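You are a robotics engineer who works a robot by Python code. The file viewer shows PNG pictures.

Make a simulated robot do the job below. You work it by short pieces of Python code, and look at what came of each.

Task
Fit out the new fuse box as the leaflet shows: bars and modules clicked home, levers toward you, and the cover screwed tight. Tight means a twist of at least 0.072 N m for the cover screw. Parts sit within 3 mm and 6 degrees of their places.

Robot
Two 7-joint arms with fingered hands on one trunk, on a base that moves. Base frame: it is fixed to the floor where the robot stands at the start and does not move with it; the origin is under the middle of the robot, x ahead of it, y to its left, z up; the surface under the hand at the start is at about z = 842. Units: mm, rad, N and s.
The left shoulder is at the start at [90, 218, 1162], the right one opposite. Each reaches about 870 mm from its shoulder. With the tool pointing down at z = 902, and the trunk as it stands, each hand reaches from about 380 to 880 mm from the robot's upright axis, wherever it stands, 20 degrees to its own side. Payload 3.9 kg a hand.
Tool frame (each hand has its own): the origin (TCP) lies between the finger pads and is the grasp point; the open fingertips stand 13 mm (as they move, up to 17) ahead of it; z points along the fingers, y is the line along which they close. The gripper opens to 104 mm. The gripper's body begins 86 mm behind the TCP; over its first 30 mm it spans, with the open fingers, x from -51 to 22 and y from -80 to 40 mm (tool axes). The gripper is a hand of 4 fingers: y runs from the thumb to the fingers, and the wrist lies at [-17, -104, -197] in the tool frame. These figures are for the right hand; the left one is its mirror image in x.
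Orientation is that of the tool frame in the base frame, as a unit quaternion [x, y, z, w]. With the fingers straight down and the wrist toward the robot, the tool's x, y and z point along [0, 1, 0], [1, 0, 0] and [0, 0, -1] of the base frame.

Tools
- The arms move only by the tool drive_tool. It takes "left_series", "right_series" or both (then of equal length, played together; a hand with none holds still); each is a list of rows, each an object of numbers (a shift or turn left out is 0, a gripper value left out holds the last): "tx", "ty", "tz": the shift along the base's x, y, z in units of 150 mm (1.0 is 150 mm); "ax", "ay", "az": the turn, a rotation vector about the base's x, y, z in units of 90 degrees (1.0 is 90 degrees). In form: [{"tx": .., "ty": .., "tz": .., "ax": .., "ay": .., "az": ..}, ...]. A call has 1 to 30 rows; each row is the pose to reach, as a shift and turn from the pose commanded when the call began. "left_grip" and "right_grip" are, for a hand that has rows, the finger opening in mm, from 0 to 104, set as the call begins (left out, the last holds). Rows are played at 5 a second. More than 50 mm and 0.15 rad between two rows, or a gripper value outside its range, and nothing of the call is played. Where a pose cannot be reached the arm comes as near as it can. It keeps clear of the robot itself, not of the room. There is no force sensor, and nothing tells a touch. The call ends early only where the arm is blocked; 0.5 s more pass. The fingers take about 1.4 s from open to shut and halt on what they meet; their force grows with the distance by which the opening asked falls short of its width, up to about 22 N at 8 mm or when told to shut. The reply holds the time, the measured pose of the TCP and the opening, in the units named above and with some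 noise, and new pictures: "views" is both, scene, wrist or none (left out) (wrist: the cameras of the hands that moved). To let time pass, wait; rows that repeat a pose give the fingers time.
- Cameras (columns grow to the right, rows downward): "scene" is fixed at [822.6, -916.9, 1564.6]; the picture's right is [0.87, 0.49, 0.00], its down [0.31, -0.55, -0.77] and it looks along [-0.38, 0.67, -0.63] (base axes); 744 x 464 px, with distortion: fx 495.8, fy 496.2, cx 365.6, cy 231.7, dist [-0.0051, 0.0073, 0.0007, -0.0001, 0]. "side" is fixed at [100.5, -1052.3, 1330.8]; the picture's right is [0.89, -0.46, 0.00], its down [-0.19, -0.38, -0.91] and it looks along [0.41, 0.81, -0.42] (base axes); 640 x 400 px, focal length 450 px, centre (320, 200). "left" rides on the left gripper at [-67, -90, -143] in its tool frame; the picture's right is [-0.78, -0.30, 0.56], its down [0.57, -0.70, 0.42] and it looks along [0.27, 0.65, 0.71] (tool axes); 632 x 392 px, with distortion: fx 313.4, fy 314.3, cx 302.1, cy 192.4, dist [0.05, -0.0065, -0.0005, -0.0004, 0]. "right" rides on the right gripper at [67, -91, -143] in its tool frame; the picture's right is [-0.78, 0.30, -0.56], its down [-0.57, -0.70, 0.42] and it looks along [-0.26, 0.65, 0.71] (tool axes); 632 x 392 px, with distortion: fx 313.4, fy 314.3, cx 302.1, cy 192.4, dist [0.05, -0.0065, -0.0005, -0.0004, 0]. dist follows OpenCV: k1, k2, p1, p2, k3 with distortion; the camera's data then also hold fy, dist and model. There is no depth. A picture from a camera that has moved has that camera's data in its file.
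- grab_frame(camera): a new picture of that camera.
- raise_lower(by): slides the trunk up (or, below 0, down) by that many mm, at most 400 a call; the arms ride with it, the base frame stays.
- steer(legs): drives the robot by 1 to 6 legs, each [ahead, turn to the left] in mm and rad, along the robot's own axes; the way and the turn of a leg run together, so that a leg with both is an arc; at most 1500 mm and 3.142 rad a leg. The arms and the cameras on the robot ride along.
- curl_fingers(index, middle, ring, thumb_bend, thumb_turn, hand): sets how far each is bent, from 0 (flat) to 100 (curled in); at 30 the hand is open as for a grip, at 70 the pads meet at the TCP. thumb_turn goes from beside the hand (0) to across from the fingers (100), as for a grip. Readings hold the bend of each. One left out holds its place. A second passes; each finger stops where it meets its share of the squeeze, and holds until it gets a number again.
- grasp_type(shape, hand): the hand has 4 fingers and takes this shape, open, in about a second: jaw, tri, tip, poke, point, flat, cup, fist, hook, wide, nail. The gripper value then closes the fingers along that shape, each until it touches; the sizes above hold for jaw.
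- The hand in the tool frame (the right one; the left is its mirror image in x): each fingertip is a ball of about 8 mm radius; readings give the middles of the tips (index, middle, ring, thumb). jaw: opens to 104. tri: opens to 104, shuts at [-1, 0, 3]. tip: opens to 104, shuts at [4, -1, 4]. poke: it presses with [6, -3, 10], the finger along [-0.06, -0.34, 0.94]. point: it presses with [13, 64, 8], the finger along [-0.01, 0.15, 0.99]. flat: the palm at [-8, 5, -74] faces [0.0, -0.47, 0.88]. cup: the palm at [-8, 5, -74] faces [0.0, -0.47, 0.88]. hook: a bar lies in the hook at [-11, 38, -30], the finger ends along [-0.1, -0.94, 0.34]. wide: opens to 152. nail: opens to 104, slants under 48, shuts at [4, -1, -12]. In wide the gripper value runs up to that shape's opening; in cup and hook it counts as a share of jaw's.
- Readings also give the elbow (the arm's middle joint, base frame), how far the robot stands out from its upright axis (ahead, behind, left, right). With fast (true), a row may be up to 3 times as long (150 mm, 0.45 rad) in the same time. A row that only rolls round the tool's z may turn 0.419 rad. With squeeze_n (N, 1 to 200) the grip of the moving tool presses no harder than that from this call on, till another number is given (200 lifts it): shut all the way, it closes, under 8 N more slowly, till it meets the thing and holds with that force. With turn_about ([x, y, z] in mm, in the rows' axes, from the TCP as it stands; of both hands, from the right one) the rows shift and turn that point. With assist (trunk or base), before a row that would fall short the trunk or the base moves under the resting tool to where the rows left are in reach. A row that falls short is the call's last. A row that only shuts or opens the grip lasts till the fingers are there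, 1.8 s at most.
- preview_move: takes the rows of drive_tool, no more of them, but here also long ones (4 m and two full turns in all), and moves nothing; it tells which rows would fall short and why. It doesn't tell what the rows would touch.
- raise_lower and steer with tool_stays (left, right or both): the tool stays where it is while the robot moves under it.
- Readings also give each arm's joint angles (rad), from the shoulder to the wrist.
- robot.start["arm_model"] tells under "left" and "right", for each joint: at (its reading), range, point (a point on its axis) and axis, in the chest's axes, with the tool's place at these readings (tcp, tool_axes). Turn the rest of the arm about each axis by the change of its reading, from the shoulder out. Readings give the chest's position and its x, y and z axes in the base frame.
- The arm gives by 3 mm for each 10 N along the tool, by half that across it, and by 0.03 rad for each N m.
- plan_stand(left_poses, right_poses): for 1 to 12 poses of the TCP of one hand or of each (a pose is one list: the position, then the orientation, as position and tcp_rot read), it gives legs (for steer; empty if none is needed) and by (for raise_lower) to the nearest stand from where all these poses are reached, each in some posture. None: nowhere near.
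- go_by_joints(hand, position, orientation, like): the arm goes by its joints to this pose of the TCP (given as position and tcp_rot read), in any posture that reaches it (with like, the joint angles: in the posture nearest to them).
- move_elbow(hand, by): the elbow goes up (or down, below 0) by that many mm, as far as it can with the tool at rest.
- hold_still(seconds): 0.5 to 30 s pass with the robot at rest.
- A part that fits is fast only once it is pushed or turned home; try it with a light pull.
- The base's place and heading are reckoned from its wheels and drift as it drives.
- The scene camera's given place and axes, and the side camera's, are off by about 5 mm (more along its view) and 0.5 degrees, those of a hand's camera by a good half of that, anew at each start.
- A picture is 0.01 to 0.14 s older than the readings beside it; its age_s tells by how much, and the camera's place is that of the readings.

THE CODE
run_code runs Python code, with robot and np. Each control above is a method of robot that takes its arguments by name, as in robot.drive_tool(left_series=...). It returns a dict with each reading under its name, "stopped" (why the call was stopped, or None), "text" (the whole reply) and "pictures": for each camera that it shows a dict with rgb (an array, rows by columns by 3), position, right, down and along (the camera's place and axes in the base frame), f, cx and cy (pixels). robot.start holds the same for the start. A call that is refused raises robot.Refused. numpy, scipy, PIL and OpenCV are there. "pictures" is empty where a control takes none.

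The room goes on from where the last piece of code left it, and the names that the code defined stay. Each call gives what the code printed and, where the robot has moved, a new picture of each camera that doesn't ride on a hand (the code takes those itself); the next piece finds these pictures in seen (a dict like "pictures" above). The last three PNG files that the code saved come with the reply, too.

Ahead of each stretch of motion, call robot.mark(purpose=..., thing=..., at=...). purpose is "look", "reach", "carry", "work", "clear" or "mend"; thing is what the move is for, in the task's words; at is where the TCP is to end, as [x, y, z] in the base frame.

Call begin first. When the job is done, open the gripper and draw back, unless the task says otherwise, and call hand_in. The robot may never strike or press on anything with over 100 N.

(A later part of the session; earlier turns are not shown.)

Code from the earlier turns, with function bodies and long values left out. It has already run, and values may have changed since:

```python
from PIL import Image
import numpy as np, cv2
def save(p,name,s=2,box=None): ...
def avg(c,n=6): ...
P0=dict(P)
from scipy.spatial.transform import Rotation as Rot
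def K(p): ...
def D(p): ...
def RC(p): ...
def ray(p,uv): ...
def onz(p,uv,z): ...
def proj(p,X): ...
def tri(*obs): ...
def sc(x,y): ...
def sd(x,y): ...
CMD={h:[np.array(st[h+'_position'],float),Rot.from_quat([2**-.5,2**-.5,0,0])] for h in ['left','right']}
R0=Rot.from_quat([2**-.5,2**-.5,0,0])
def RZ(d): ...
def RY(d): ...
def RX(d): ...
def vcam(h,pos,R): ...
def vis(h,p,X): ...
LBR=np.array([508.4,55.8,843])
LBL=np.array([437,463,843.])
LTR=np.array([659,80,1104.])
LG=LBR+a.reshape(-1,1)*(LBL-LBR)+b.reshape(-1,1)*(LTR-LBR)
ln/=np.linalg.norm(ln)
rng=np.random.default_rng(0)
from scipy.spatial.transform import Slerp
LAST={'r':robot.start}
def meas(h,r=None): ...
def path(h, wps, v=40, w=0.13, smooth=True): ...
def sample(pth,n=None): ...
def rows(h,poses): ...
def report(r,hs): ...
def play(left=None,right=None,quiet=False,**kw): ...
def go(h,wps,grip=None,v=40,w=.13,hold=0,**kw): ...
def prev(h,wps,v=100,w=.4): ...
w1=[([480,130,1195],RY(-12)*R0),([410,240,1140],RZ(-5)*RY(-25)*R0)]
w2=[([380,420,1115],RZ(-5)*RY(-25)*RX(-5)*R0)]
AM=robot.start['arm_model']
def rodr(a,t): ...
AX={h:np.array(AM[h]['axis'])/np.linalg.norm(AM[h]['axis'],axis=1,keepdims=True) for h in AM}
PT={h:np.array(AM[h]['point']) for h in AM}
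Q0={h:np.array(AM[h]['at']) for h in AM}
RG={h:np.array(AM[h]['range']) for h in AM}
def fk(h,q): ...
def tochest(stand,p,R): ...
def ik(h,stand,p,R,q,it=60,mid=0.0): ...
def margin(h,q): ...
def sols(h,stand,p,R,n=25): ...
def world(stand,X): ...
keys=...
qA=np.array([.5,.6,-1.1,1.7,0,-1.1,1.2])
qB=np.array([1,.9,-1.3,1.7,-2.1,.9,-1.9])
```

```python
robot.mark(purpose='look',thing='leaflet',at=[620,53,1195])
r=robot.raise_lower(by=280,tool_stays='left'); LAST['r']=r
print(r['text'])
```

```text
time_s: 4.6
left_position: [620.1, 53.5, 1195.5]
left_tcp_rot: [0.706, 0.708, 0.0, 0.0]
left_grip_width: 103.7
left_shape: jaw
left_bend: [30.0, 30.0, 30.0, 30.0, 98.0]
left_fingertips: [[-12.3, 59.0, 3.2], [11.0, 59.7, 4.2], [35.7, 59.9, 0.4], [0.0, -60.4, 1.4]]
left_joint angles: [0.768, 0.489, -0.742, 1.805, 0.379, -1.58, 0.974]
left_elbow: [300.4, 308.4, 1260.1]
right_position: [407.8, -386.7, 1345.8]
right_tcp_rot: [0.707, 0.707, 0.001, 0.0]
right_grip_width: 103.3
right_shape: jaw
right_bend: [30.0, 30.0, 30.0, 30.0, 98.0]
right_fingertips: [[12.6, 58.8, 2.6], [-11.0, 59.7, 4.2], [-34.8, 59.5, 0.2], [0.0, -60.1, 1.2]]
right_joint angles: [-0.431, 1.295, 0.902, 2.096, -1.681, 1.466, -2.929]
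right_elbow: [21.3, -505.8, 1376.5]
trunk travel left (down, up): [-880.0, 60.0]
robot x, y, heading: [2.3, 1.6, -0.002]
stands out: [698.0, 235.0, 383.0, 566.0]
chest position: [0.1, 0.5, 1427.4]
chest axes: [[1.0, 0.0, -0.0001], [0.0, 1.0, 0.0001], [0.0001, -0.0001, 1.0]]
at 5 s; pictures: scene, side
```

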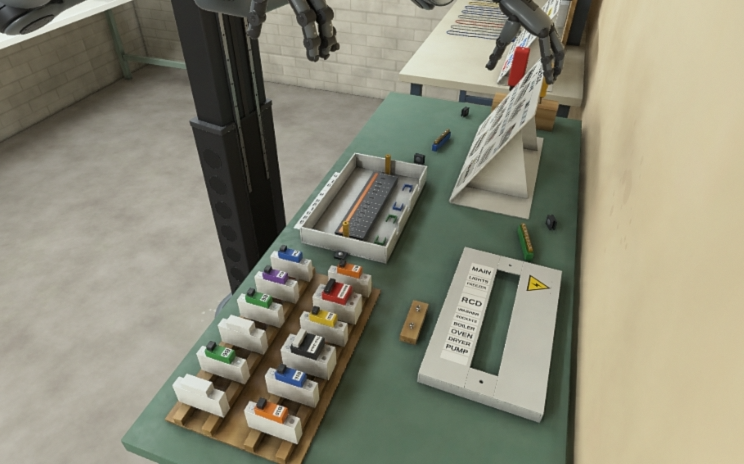

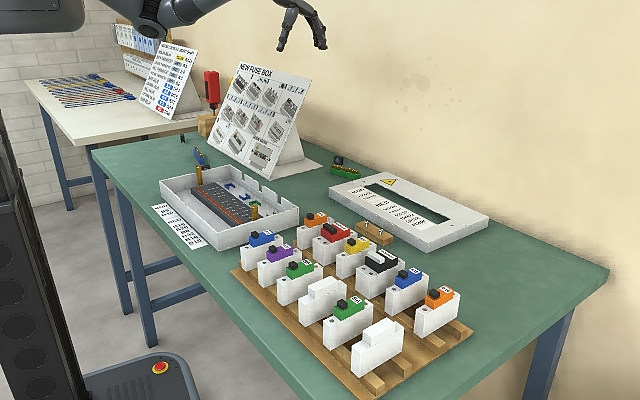

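```python
P1={c:avg(c,8) for c in ['scene','side','right']}
save(P1['side'],'a.png',7,(170,50,370,200))
save(P1['right'],'r.png',2)
def stand():
    r=LAST['r'];c=r['chest position'];return (0,0,0,c[2])
def chk(h,wps,stnd=None,q=None,v=40):
    q=np.array(LAST['r'][h+'_joint angles']) if q is None else q; stnd=stnd or stand(); worst=9
    for p,R in sample(path(h,wps,v)):
        q,e=ik(h,stnd,p,R,q,20,.1); worst=min(worst,margin(h,q))
        if e>3e-3: print('  miss',p,round(e,3),q)
    print(h,'min margin',round(worst,2),'q',q,'elbow',world(stnd,fk(h,q)[2][3]).round()); return q
w1=[([500,130,1180],RY(-6)*R0),([430,240,1120],RZ(-5)*RY(-18)*R0)]
w2=[([400,420,1100],RZ(-5)*RY(-20)*RX(-5)*R0)]
chk('left',w1);chk('left',w1+w2)
for wp in (w1[-1],w2[-1]):
    p=vcam('left',*wp);ok,uv=vis('left',p,LG);print(ok.reshape(9,12)[::-1,::-1].astype(int)); print(uv[[0,11,96,107]])
    print(((wp[0]+wp[1].apply([[0,75,12],[45,75,10],[0,80,-60]]))-LBR)@ln)
```

```text
left min margin 0.02 q [-0.44  1.21 -0.4   2.46 -0.21 -0.79  1.24] elbow [   5.  487. 1322.]
left min margin 0.02 q [-1.    1.22  0.2   2.12 -0.11 -0.02  1.27] elbow [ -75.  478. 1394.]
[[0 0 0 0 0 0 0 1 1 1 1 1]
 [1 1 0 0 0 1 0 1 1 1 1 1]
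 [1 1 0 0 0 1 1 1 1 1 1 1]
 [1 1 0 0 0 1 1 1 1 1 1 1]
 [0 1 1 0 0 1 1 1 1 1 1 1]
 [0 0 1 0 0 1 1 1 1 1 1 1]
 [0 0 0 0 0 1 1 1 1 1 1 1]
 [0 0 0 0 1 1 1 1 1 1 1 1]
 [0 0 0 0 0 1 1 1 1 1 1 1]]
[[582.45 242.77]
 [302.69 499.13]
 [383.55  42.58]
 [123.13 296.93]]
[122.3  113.76 172.22]
[[0 0 1 1 1 1 1 1 1 0 0 0]
 [0 0 1 1 1 1 1 1 1 1 0 0]
 [0 1 1 1 1 1 1 1 1 1 1 0]
 [0 1 1 1 1 1 1 1 1 1 1 1]
 [1 1 1 1 1 1 1 1 1 1 1 1]
 [0 1 1 1 1 1 1 1 1 1 1 1]
 [1 1 1 1 1 1 1 1 1 1 1 0]
 [1 1 1 1 1 1 1 1 1 1 0 0]
 [0 1 1 1 1 1 1 1 1 0 0 0]]
[[698.43 145.35]
 [398.68 399.12]
 [504.69 -62.86]
 [219.85 179.68]]
[112.85 101.36 162.86]
at 5 s; pictures: a.png, r.png
```

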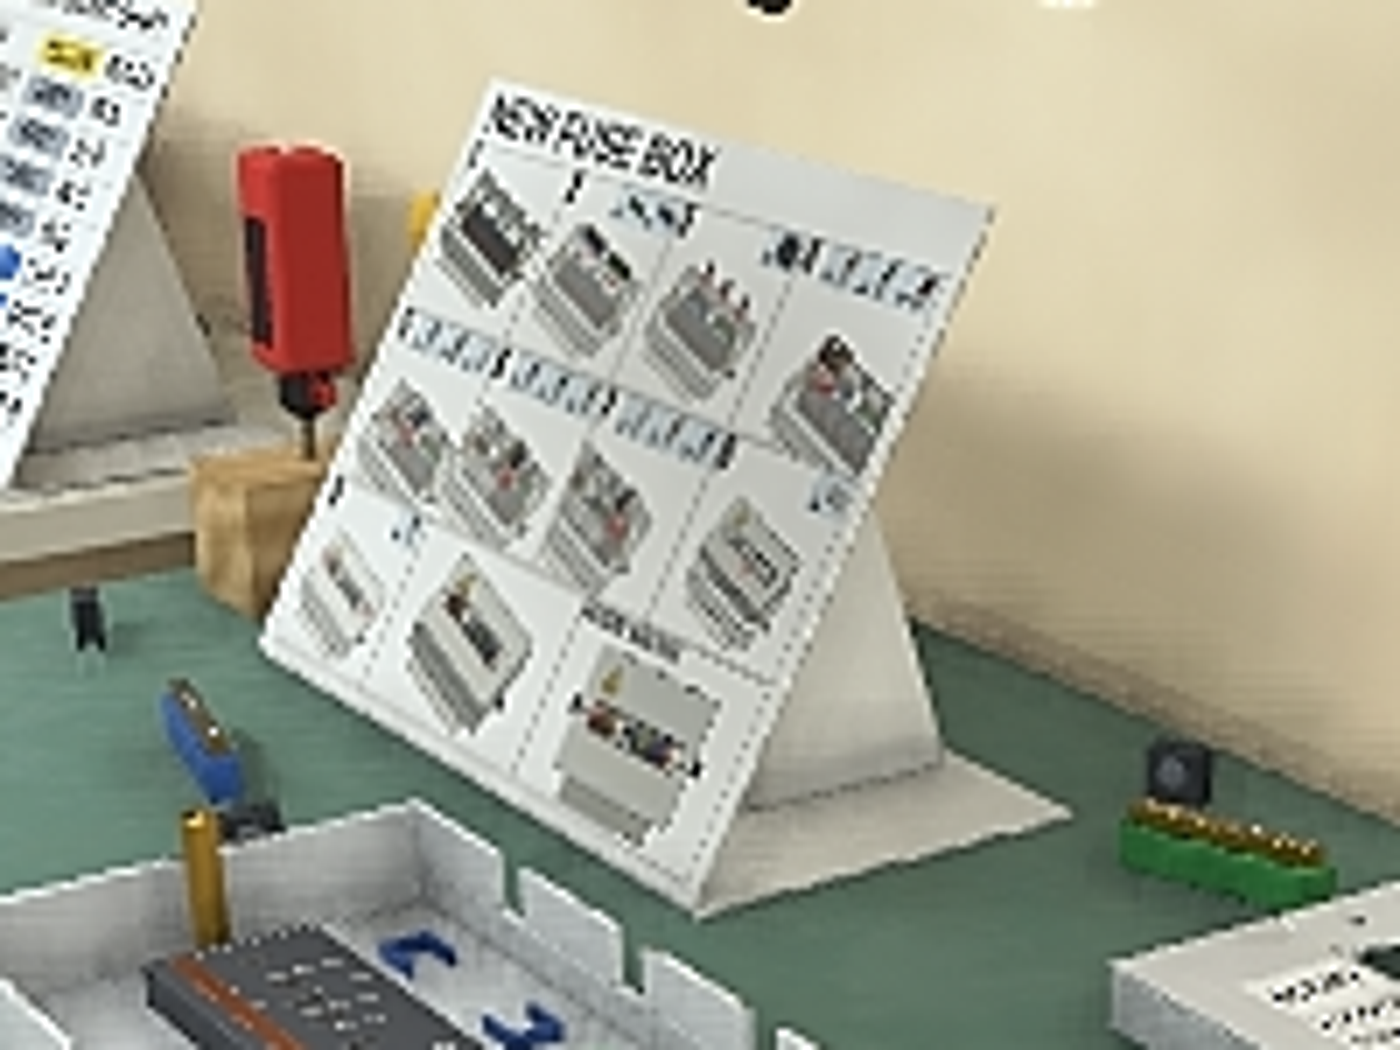

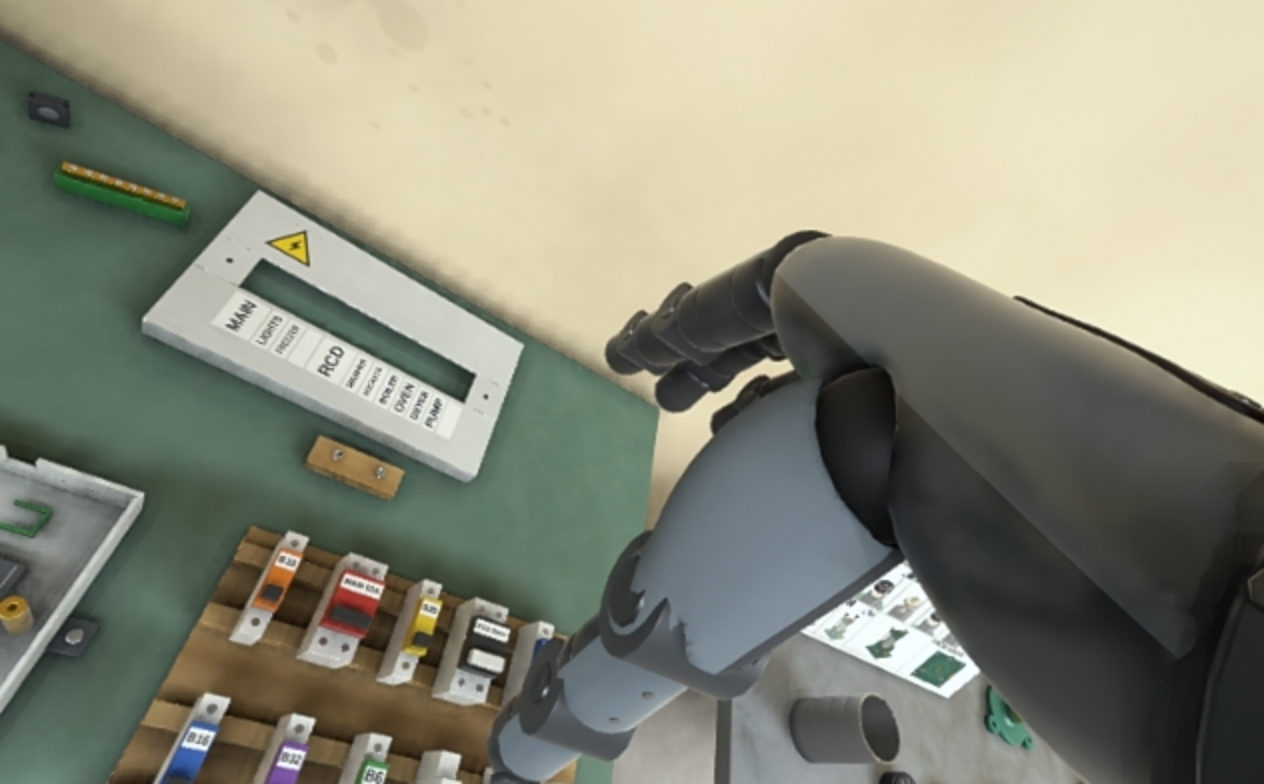

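```python
qL=np.array(LAST['r']['left_joint angles'])
def best(sel,yr):
    res=[]
    for i in range(14000):
        pos=np.array([rng.uniform(380,540),rng.uniform(*yr),rng.uniform(960,1150)])
        yaw,pit,rol=rng.uniform(-20,35),rng.uniform(-40,5),rng.uniform(-25,25)
        R=RZ(yaw)*RY(pit)*RX(rol)*R0
        tips=pos+R.apply([[0,75,12],[0,-69,12],[45,75,10],[-25,75,10],[0,80,-60]])
        if ((tips-LBR)@ln).min()<45 or tips[:,2].min()<930: continue
        p=vcam('left',pos,R); ok,uv=vis('left',p,LG)
        ok=ok.reshape(9,12)[:8,sel]
        if ok.mean()<.95: continue
        U=uv.reshape(9,12,2)[:8,sel];A=np.abs(np.cross(U[1:,1:]-U[1:,:-1],U[1:,1:]-U[:-1,1:]))
        res.append((np.sqrt(np.percentile(A,20))/37.5,ok.mean(),pos,yaw,pit,rol))
    res.sort(key=lambda r:-r[0]);n=0
    for r in res[:60]:
        q,e=ik('left',stand(),r[2],RZ(r[3])*RY(r[4])*RX(r[5])*R0,qA,60,.3)
        if e<3e-3 and margin('left',q)>.15:
            print(np.round(r[:2],2),r[2].round(),np.round(r[3:]),q);n+=1
            if n>5:break
best(slice(0,6),(150,380));print();best(slice(6,12),(350,520))
```

```text
[1.14 0.98] [ 442.  248. 1024.] [ 28. -23. -24.] [-0.51  0.73 -0.47  2.04 -0.9  -0.62  1.96]
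[1.11 0.96] [ 460.  249. 1038.] [  4. -19.  -9.] [-0.27  1.13 -0.63  2.13 -0.48 -0.64  1.65]
[1.11 0.98] [ 453.  212. 1025.] [ 25. -21. -16.] [-0.31  0.79 -0.68  2.09 -0.72 -0.91  1.78]
[1.1  0.98] [ 448.  238. 1046.] [ 20. -22. -13.] [-0.34  0.95 -0.63  2.17 -0.66 -0.87  1.77]
[1.1  0.96] [ 428.  254. 1029.] [ 31. -12. -22.] [-0.45  0.89 -0.53  2.2  -0.49 -0.84  1.81]
[1.1 1. ] [ 453.  245. 1043.] [ 30. -11. -23.] [-0.38  0.87 -0.52  2.2  -0.39 -0.86  1.74]

[1.11 0.96] [402. 449. 996.] [ 14. -23. -16.] [-0.68  0.69  0.09  1.7  -0.87  0.19  1.83]
[1.09 0.96] [ 426.  434. 1045.] [  7. -19.  -1.] [-0.73  1.21 -0.1   1.98 -0.5  -0.31  1.71]
[1.09 0.96] [ 399.  514. 1031.] [ 18. -10. -20.] [-0.79  1.26 -0.01  1.74 -0.12  0.1   1.73]
[1.09 0.96] [ 427.  477. 1072.] [ -1. -15.   1.] [-0.85  1.39  0.07  1.91 -0.37 -0.09  1.66]
[1.08 0.98] [ 413.  487. 1037.] [  4. -15. -11.] [-0.75  1.23 -0.    1.75 -0.35  0.14  1.66]
[1.08 0.98] [ 416.  517. 1060.] [ 23.  -9. -22.] [-0.85  1.36  0.06  1.82  0.07 -0.    1.72]
at 5 s; pictures: none, as the robot has not moved
```

```python
CMD['right'][0]=CMD['right'][0]+[0,0,280]
w1=[([520,110,1170],RZ(6)*RY(-7)*RX(-5)*R0),([450,240,1040],RZ(18)*RY(-20)*RX(-14)*R0)]
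chk('left',w1)
robot.mark(purpose='look',thing='leaflet',at=[450,240,1040])
r=go('left',w1)
L1=avg('left',8)
def rect(p,O,ex,ey,W,H,s):
    a,b=np.meshgrid(np.arange(int(W*s))/s,np.arange(int(H*s))/s)
    X=O+a.reshape(-1,1)*ex+b.reshape(-1,1)*ey
    c=(X-p['position'])@RC(p).T; x=c[:,0]/c[:,2];y=c[:,1]/c[:,2];k=D(p);r2=np.minimum(x*x+y*y,3)
    f=1+k[0]*r2+k[1]*r2*r2
    xd=x*f+2*k[2]*x*y+k[3]*(r2+2*x*x);yd=y*f+k[2]*(r2+2*y*y)+2*k[3]*x*y
    u=(p['f']*xd+p['cx']).reshape(a.shape);v=(p.get('fy',p['f'])*yd+p['cy']).reshape(a.shape)
    u[(c[:,2]<5).reshape(a.shape)]=-9
    return cv2.remap(p['rgb'],u.astype(np.float32),v.astype(np.float32),cv2.INTER_CUBIC)
lex=(LBR-LBL)/np.linalg.norm(LBR-LBL);ley=(LBR-LTR)/np.linalg.norm(LBR-LTR);LTL=LBL+LTR-LBR
Image.fromarray(rect(L1,LTL+lex*130,lex,ley,300,310,4.5)).save('a.png');save(L1,'l.png')
```

```text
left min margin 0.19 q [-0.39  0.87 -0.55  2.16 -0.58 -0.77  1.63] elbow [ -11.  431. 1240.]
left pos [ 449.9  239.  1040. ] err [-0.1 -1.   0. ] roterr deg [0.11 0.14 0.03] grip 103.7 q [-0.41  0.84 -0.53  2.16 -0.58 -0.76  1.59] elbow [ -15.6  424.8 1237. ]
t 6.8 stopped None
at 7 s; pictures: scene, side, a.png, l.png
```

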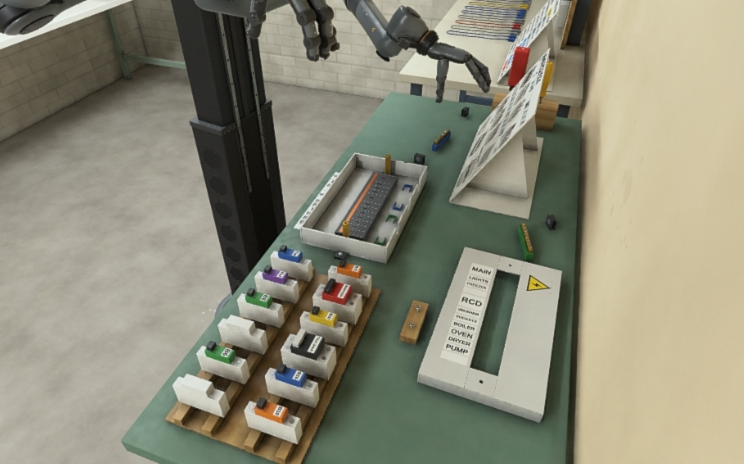

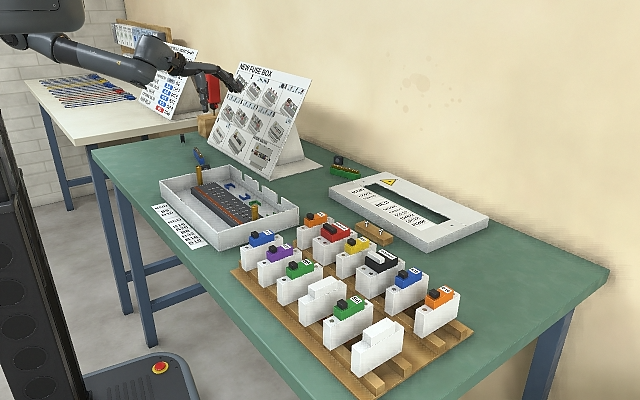

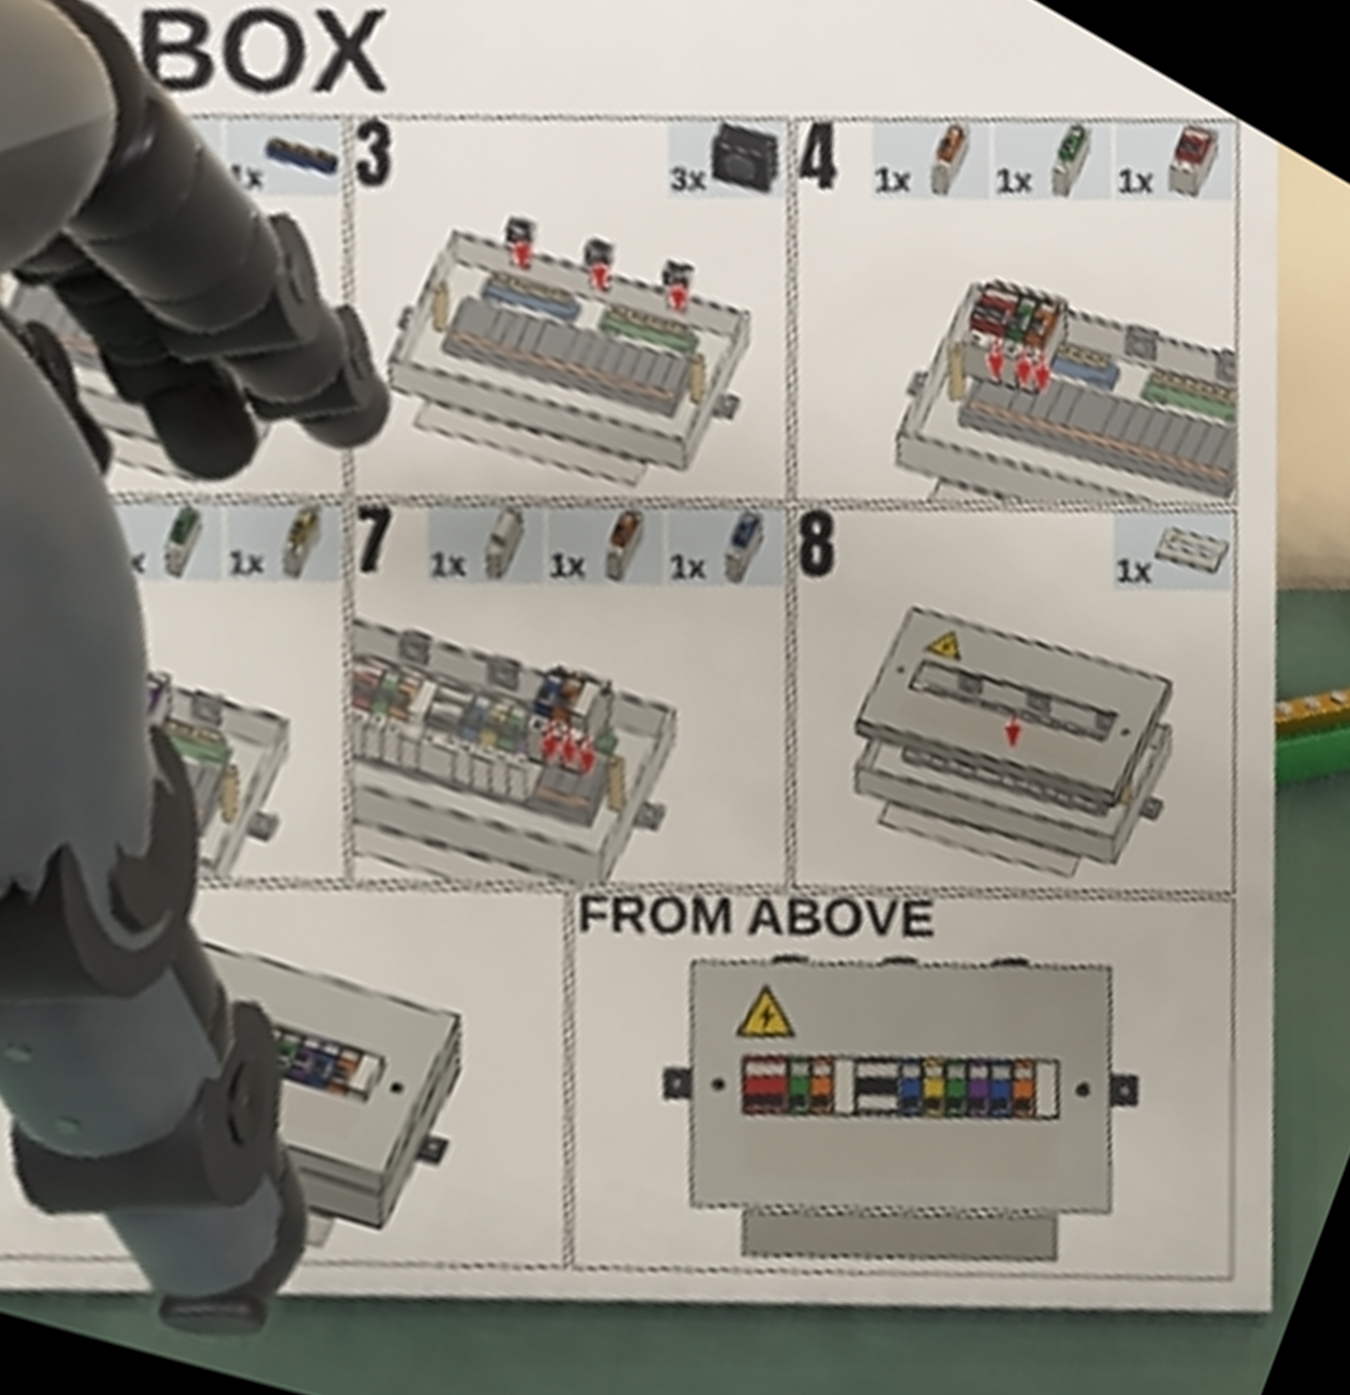

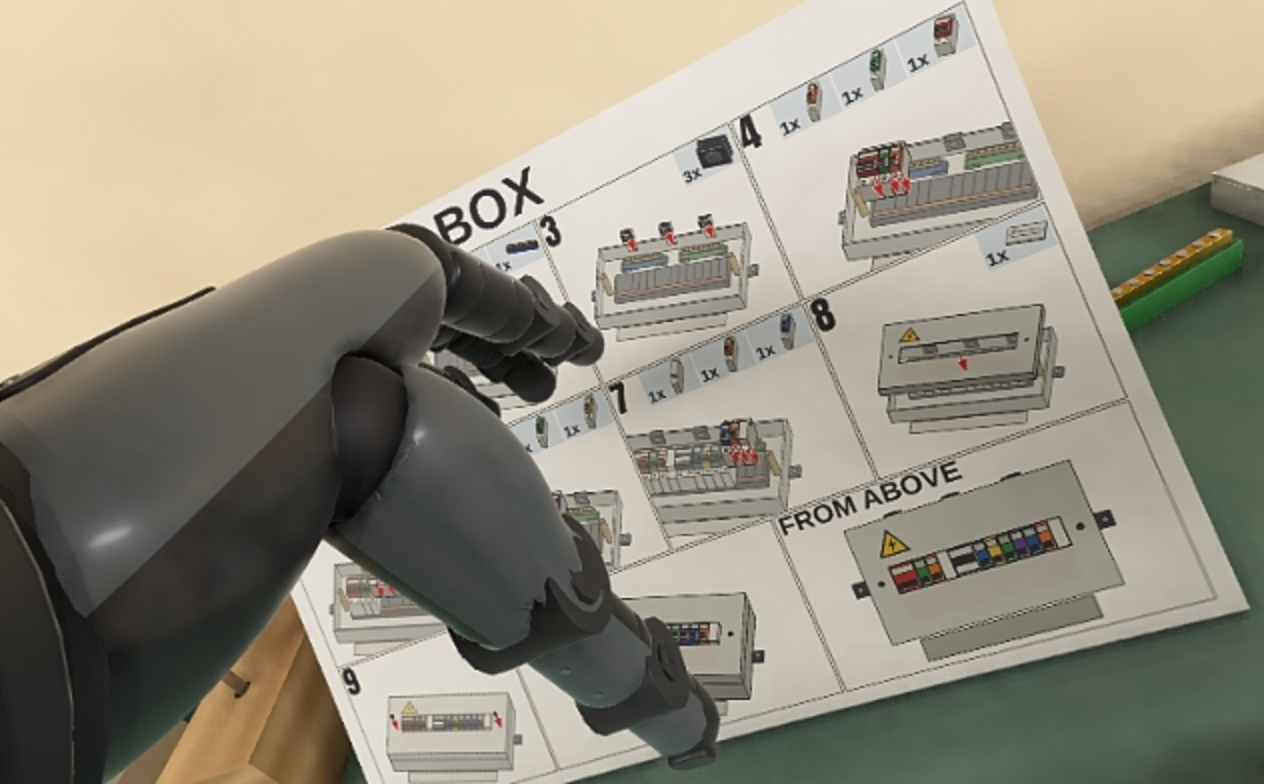

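```python
w2=[([412,455,1020],RZ(12)*RY(-20)*RX(-12)*R0)]
chk('left',w2)
robot.mark(purpose='look',thing='leaflet',at=[412,455,1020])
r=go('left',w2)
L2=avg('left',8)
Image.fromarray(rect(L2,LTL-lex*10,lex,ley,300,310,4.5)).save('a.png');save(L2,'l.png')
```

```text
left min margin 0.37 q [-0.73  0.97 -0.02  1.84 -0.45 -0.04  1.6 ] elbow [ -72.  449. 1304.]
left pos [ 412.1  455.7 1020. ] err [0.1 0.7 0. ] roterr deg [-0.22  0.41  0.16] grip 103.7 q [-0.73  0.98 -0.02  1.84 -0.48 -0.04  1.65] elbow [ -71.8  451.1 1309.3]
t 8.5 stopped None
at 8 s; pictures: scene, side, a.png, l.png
```

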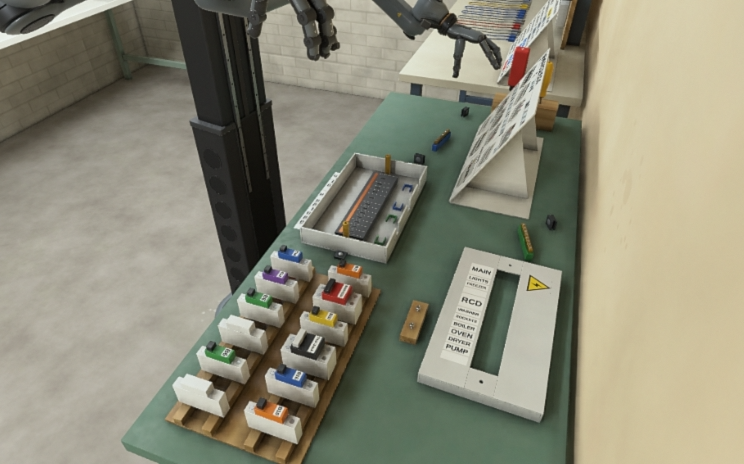

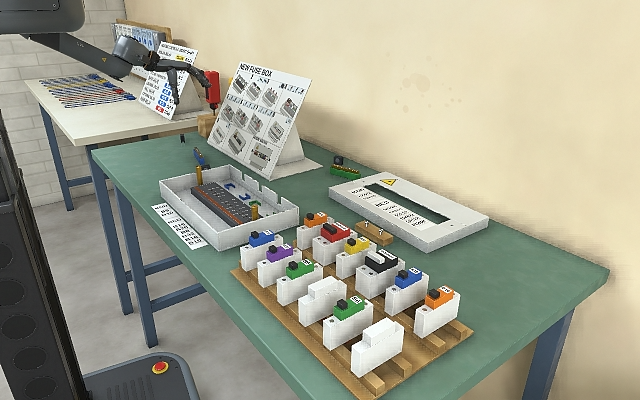

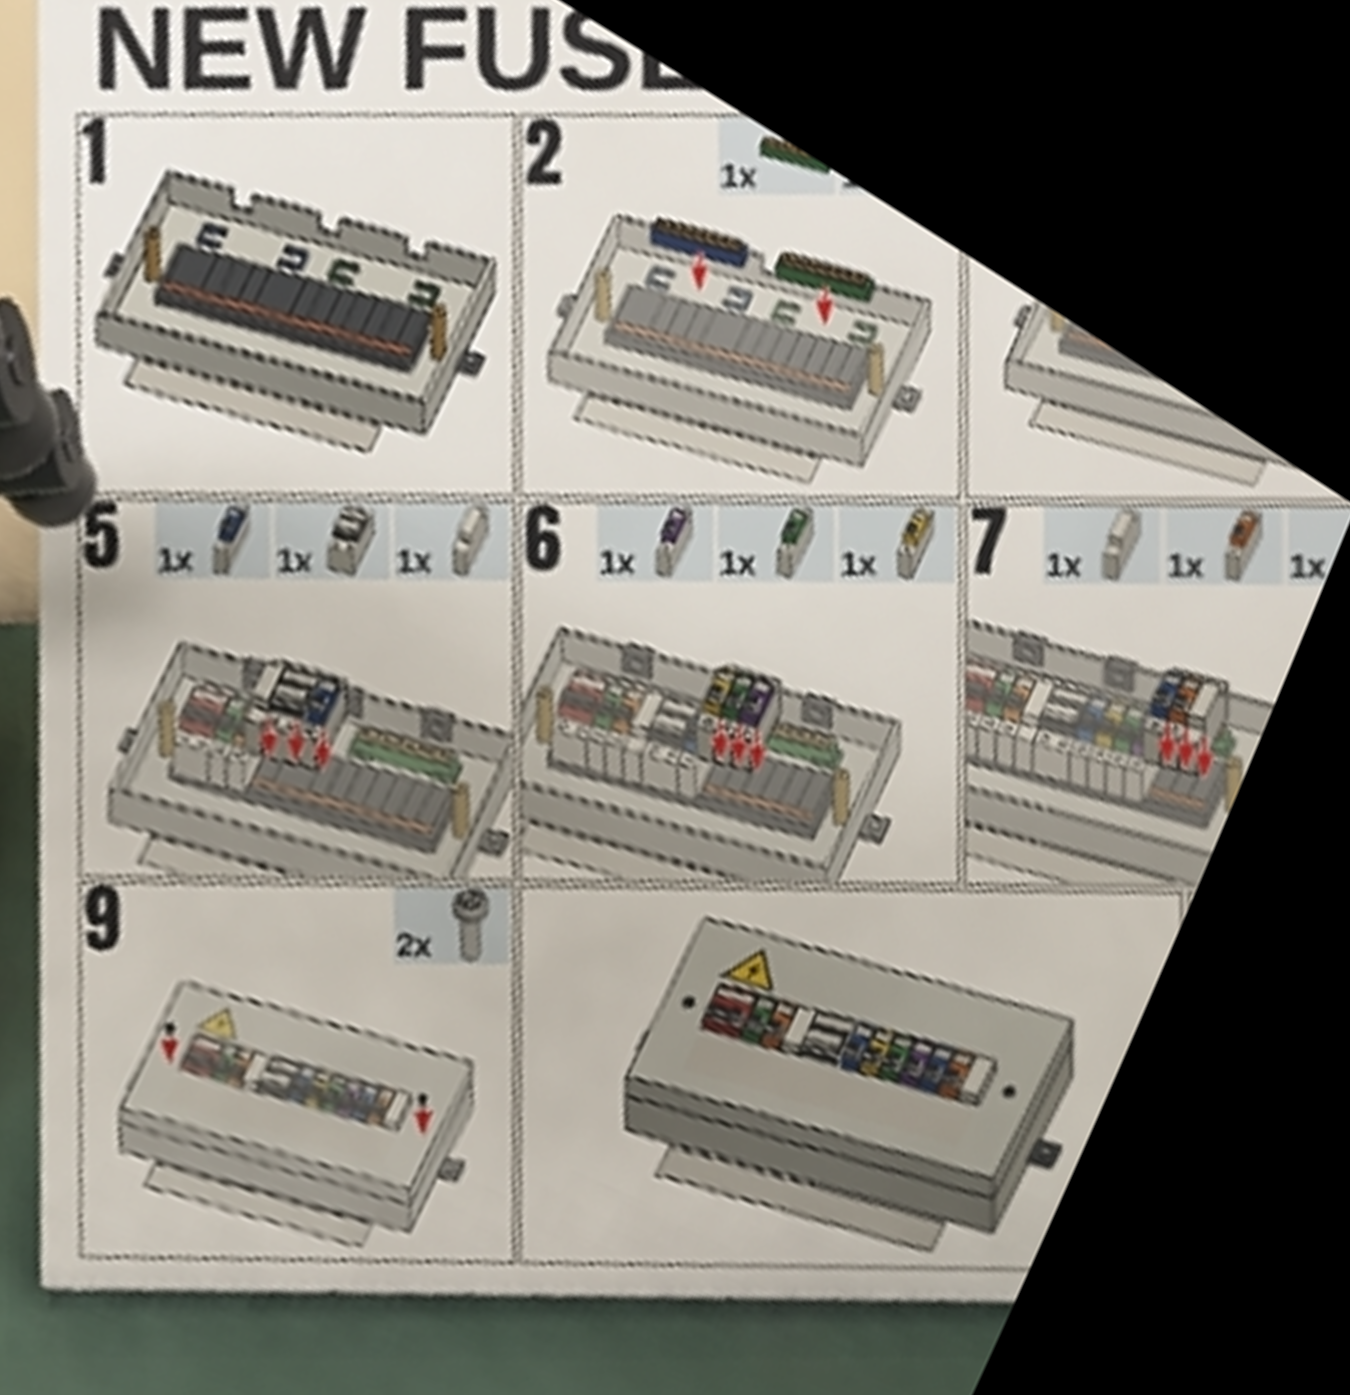

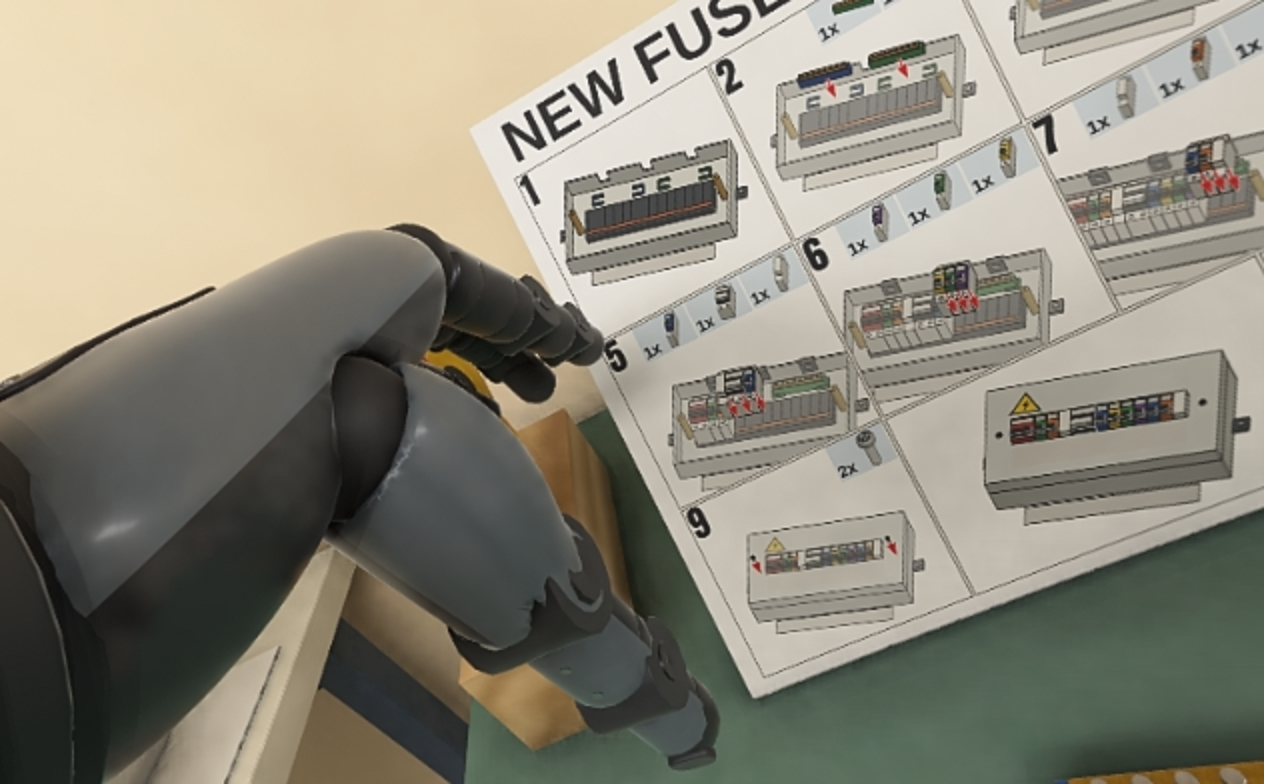

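```python
from PIL import ImageDraw
def crop(p,c,half,s,marks=None,lines=None,gain=1.0):
    x0,y0=int(round(c[0]-half[0])),int(round(c[1]-half[1]));x1,y1=x0+2*half[0],y0+2*half[1]
    a=p['rgb']
    if gain!=1: a=(255*(a/255.)**(1/gain)).astype(np.uint8)
    im=Image.fromarray(a).crop((x0,y0,x1,y1)).resize((2*half[0]*s,2*half[1]*s),Image.BICUBIC);d=ImageDraw.Draw(im)
    T=lambda uv:((uv[0]-x0+.5)*s,(uv[1]-y0+.5)*s)
    st=10 if half[0]<=70 else 20 if half[0]<160 else 50
    for x in range(-(-x0//st)*st,x1,st): X=T((x,0))[0];d.line([(X,0),(X,8)],fill=(255,255,0));d.text((X+2,8),str(x),fill=(255,255,0))
    for y in range(-(-y0//st)*st,y1,st): Y=T((0,y))[1];d.line([(0,Y),(8,Y)],fill=(255,255,0));d.text((10,Y-5),str(y),fill=(255,255,0))
    if lines is not None:
        for A,B in lines:
            u=proj(p,np.linspace(A,B,5));d.line([T(k) for k in u],fill=(255,0,255),width=1)
    if marks is not None:
        for u in proj(p,marks): X,Y=T(u);d.line([(X-4,Y),(X+4,Y)],fill=(255,0,0));d.line([(X,Y-4),(X,Y+4)],fill=(255,0,0))
    return im
def sheet(ims,name,cols=2):
    w=max(i.width for i in ims);h=max(i.height for i in ims);n=len(ims);o=Image.new('RGB',(w*min(cols,n),h*(-(-n//cols))))
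    for k,i in enumerate(ims): o.paste(i,((k%cols)*w,(k//cols)*h))
    o.save(name)
S,Sd=P1['scene'],P1['side']
sheet([crop(S,(440,135),(36,36),8),crop(Sd,(195,155),(36,36),8),crop(S,(365,205),(72,60),4+1),crop(Sd,(228,205),(72,50),5)],'a.png')
sheet([crop(P0['left'],(420,245),(60,40),6),crop(P1['right'],(55,80),(60,40),6),crop(S,(535,235),(40,30),8),crop(Sd,(345,170),(40,30),8)],'b.png')
for i in range(4):
    r=robot.grab_frame(camera='left');print(r['pictures']['left']['position'],r['pictures']['left']['along'].tolist(),r.get('left_position'),r.get('left_tcp_rot'))
```

```text
[ 285.6  390.7 1135.3] [0.8214, 0.2901, -0.4911] None None
[ 285.6  390.7 1135.3] [0.8214, 0.2901, -0.4911] None None
[ 285.6  390.7 1135.3] [0.8214, 0.2901, -0.4911] None None
[ 285.6  390.7 1135.3] [0.8214, 0.2901, -0.4911] None None
at 8 s; pictures: a.png, b.png
```

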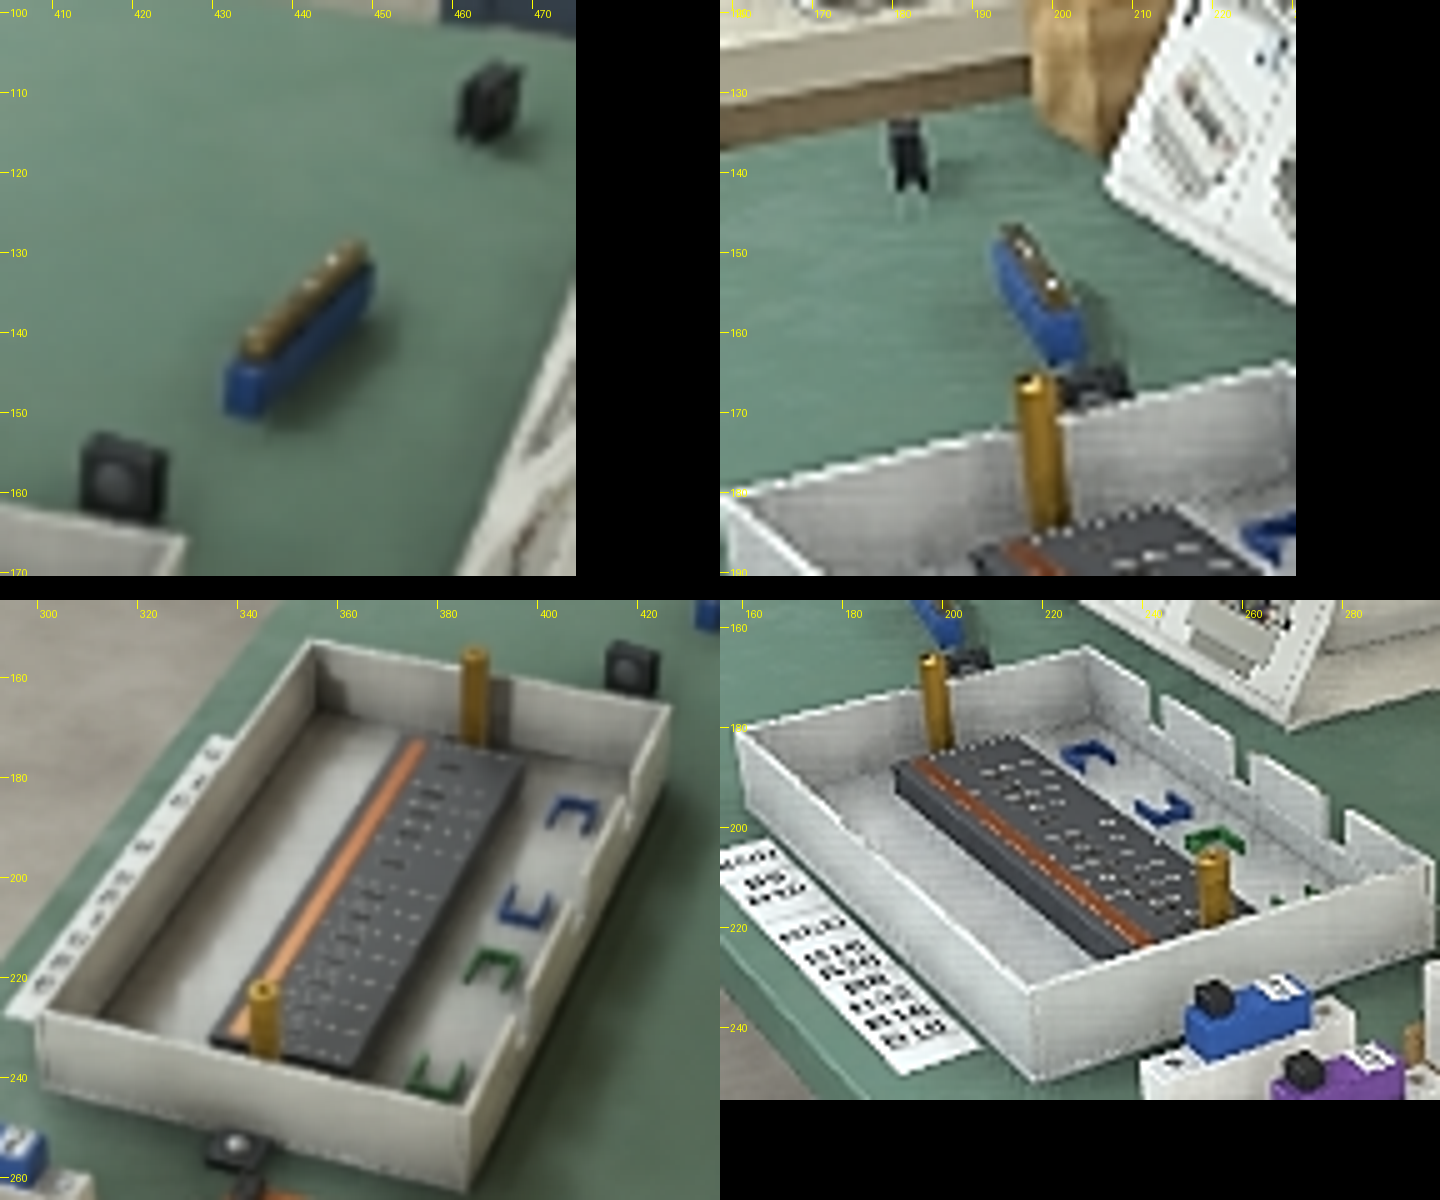

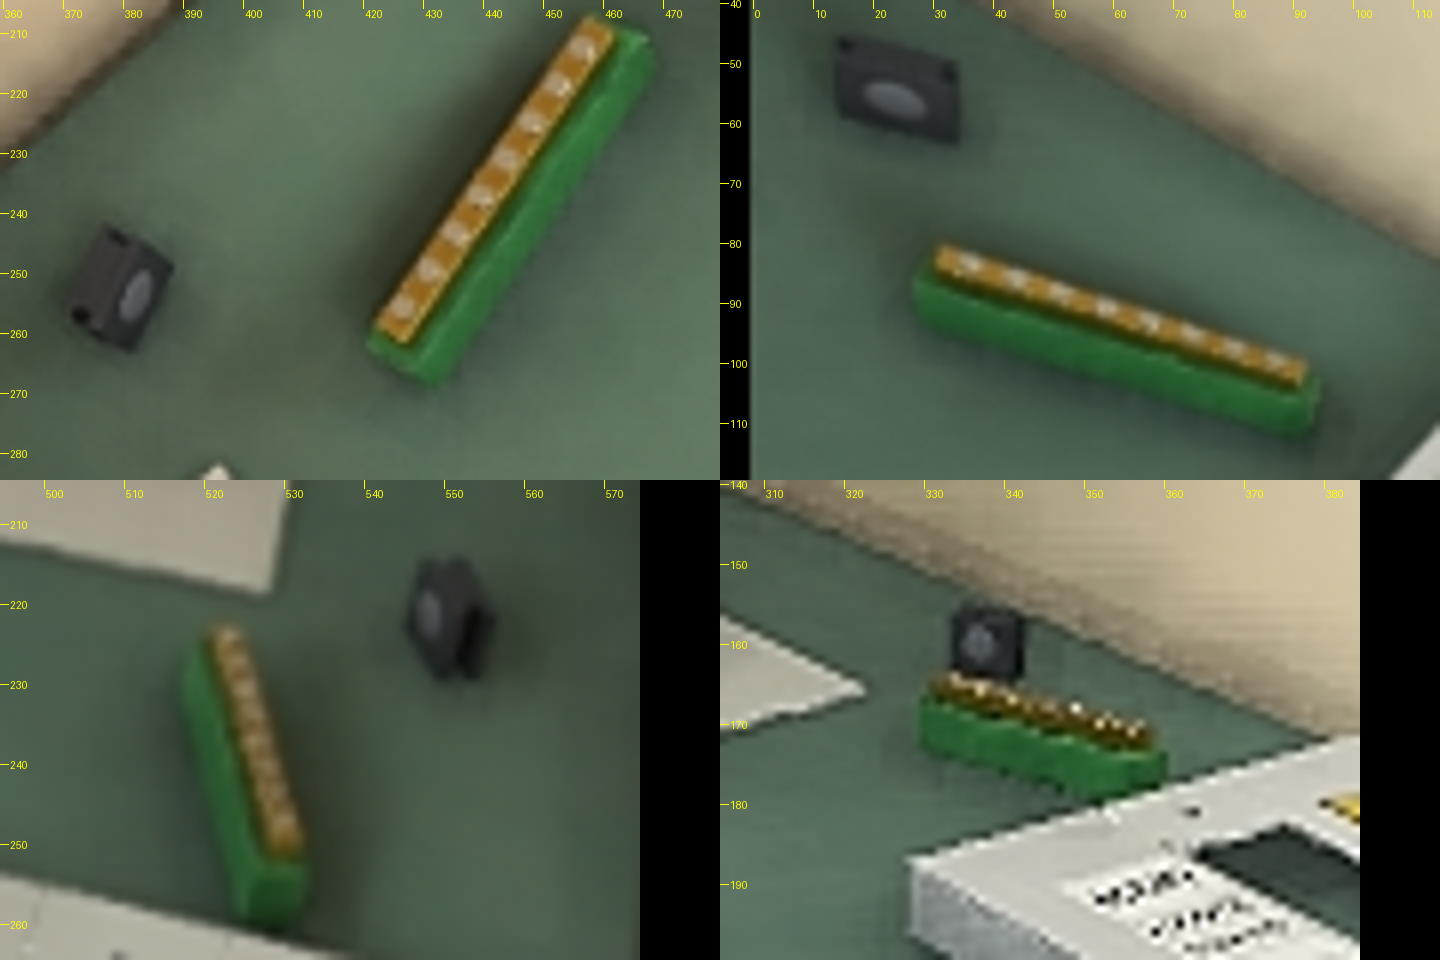

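```python
BC=np.array([347.5,-66.5,842]);BY=9.9
def tob(X): return RZ(BY).inv().apply(np.array(X)-BC)
def frb(X): return RZ(BY).apply(np.array(X,float))+BC
for n,a,b in [('blue1',(407,187.5),(229,185.5)),('blue2',(397.3,205.5),(244,196.3)),('green1',(390.7,218.2),(254.5,202.5)),('railFL',(372.5,171.3),(190,188)),('railBL',(397.3,176),(215,181.5)),('postL',(387.3,155),(198,166.3)),('postR',(345,222.2),(254,206.3))]:
    X,e=tri((S,a),(Sd,b));print(n,tob(X),e)
print('green2',tob(onz(S,(379.5,240),850)))
for a in [(242.8,172.2),(260,185.5),(280,196.8)]: print('notch',tob(onz(Sd,a,884)))
g0=tri((P0['left'],(426.5,255.3)),(P1['right'],(35.8,83.5)));g1=tri((P0['left'],(457,212.3)),(P1['right'],(87.5,99.8)));print(g0,g1)
print(tri((P0['left'],(431,269.5)),(P1['right'],(27,92))),tri((P0['left'],(468.5,215.5)),(P1['right'],(92,112))))
print('blue ends top',onz(S,(435.5,142),864),onz(S,(447.3,129),864),onz(Sd,(200.7,156),864),onz(Sd,(195,147),864))
print('grom3',tri((P0['left'],(377,250)),(P1['right'],(24,48.5)),(S,(550,216)),(Sd,(338,155.5))))
print('grom2',tri((S,(419.5,154)),(Sd,(205,165))),'grom1',tri((S,(465,108)),(Sd,(181.5,133.7))))
```

```text
blue1 [ 65.24 110.02   6.35] [2.4, 2.4]
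blue2 [64.88 26.16  5.94] [1.4, 1.4]
green1 [ 65.2  -28.84   8.21] [2.4, 2.4]
railFL [-35.57 130.84  19.5 ] [1.0, 1.0]
railBL [ 33.38 127.77  21.6 ] [0.8, 0.8]
postL [ -1.08 146.34  67.04] [1.1, 1.1]
postR [  -1.3  -149.02   65.47] [0.6, 0.6]
green2 [  66.72 -116.18    8.  ]
notch [102.21  98.27  42.  ]
notch [93.27 -8.66 42.  ]
notch [ 96.78 -96.45  42.  ]
(array([707.89,  21.2 , 863.81]), [2.1, 2.1]) (array([740.14, -49.94, 865.12]), [1.2, 1.2])
(array([696.09,  28.94, 839.78]), [1.5, 1.5]) (array([739.1 , -61.73, 838.06]), [0.8, 0.8])
blue ends top [374.25 276.06 864.  ] [373.51 365.96 864.  ] [373.64 287.   864.  ] [378.35 382.95 864.  ]
grom3 (array([747.31,  78.15, 872.88]), [5.5, 2.2, 3.5, 4.7])
grom2 (array([363.6 , 189.48, 867.48]), [1.5, 1.5]) grom1 (array([367.24, 526.78, 868.15]), [4.1, 4.1])
at 8 s; pictures: none, as the robot has not moved
```

```python
w=[([385,380,990],RZ(3)*RY(-5)*RX(-3)*R0),([375,330,935],RZ(0)*R0)]
chk('left',w)
robot.mark(purpose='reach',thing='blue bar',at=[375,330,935])
r=robot.grasp_type(shape='tri',hand='left')
r=go('left',w,grip=40)
print(r['left_fingertips'],r['left_bend'])
L3=avg('left',4);save(L3,'l.png')
S2,Sd2=avg('scene',4),avg('side',4)
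sheet([crop(S2,(435,95),(60,60),6),crop(Sd2,(190,110),(60,60),6)],'a.png')
```

```text
left min margin 0.42 q [-0.29  1.32 -0.77  2.02 -0.23 -0.55  1.52] elbow [  37.  498. 1337.]
left pos [374.3 329.4 935.2] err [-0.7 -0.6  0.2] roterr deg [0.24 0.08 0.08] grip 38.9 q [-0.29  1.32 -0.77  2.02 -0.23 -0.56  1.52] elbow [  37.2  494.3 1337.5]
t 10.9 stopped None
[[-8.7, 25.5, 3.6], [10.7, 25.5, 2.7], [29.7, -6.5, -54.5], [-0.2, -27.3, 3.5]] [57.0, 56.0, 95.0, 55.0, 100.0]
at 11 s; pictures: scene, side, l.png, a.png
```

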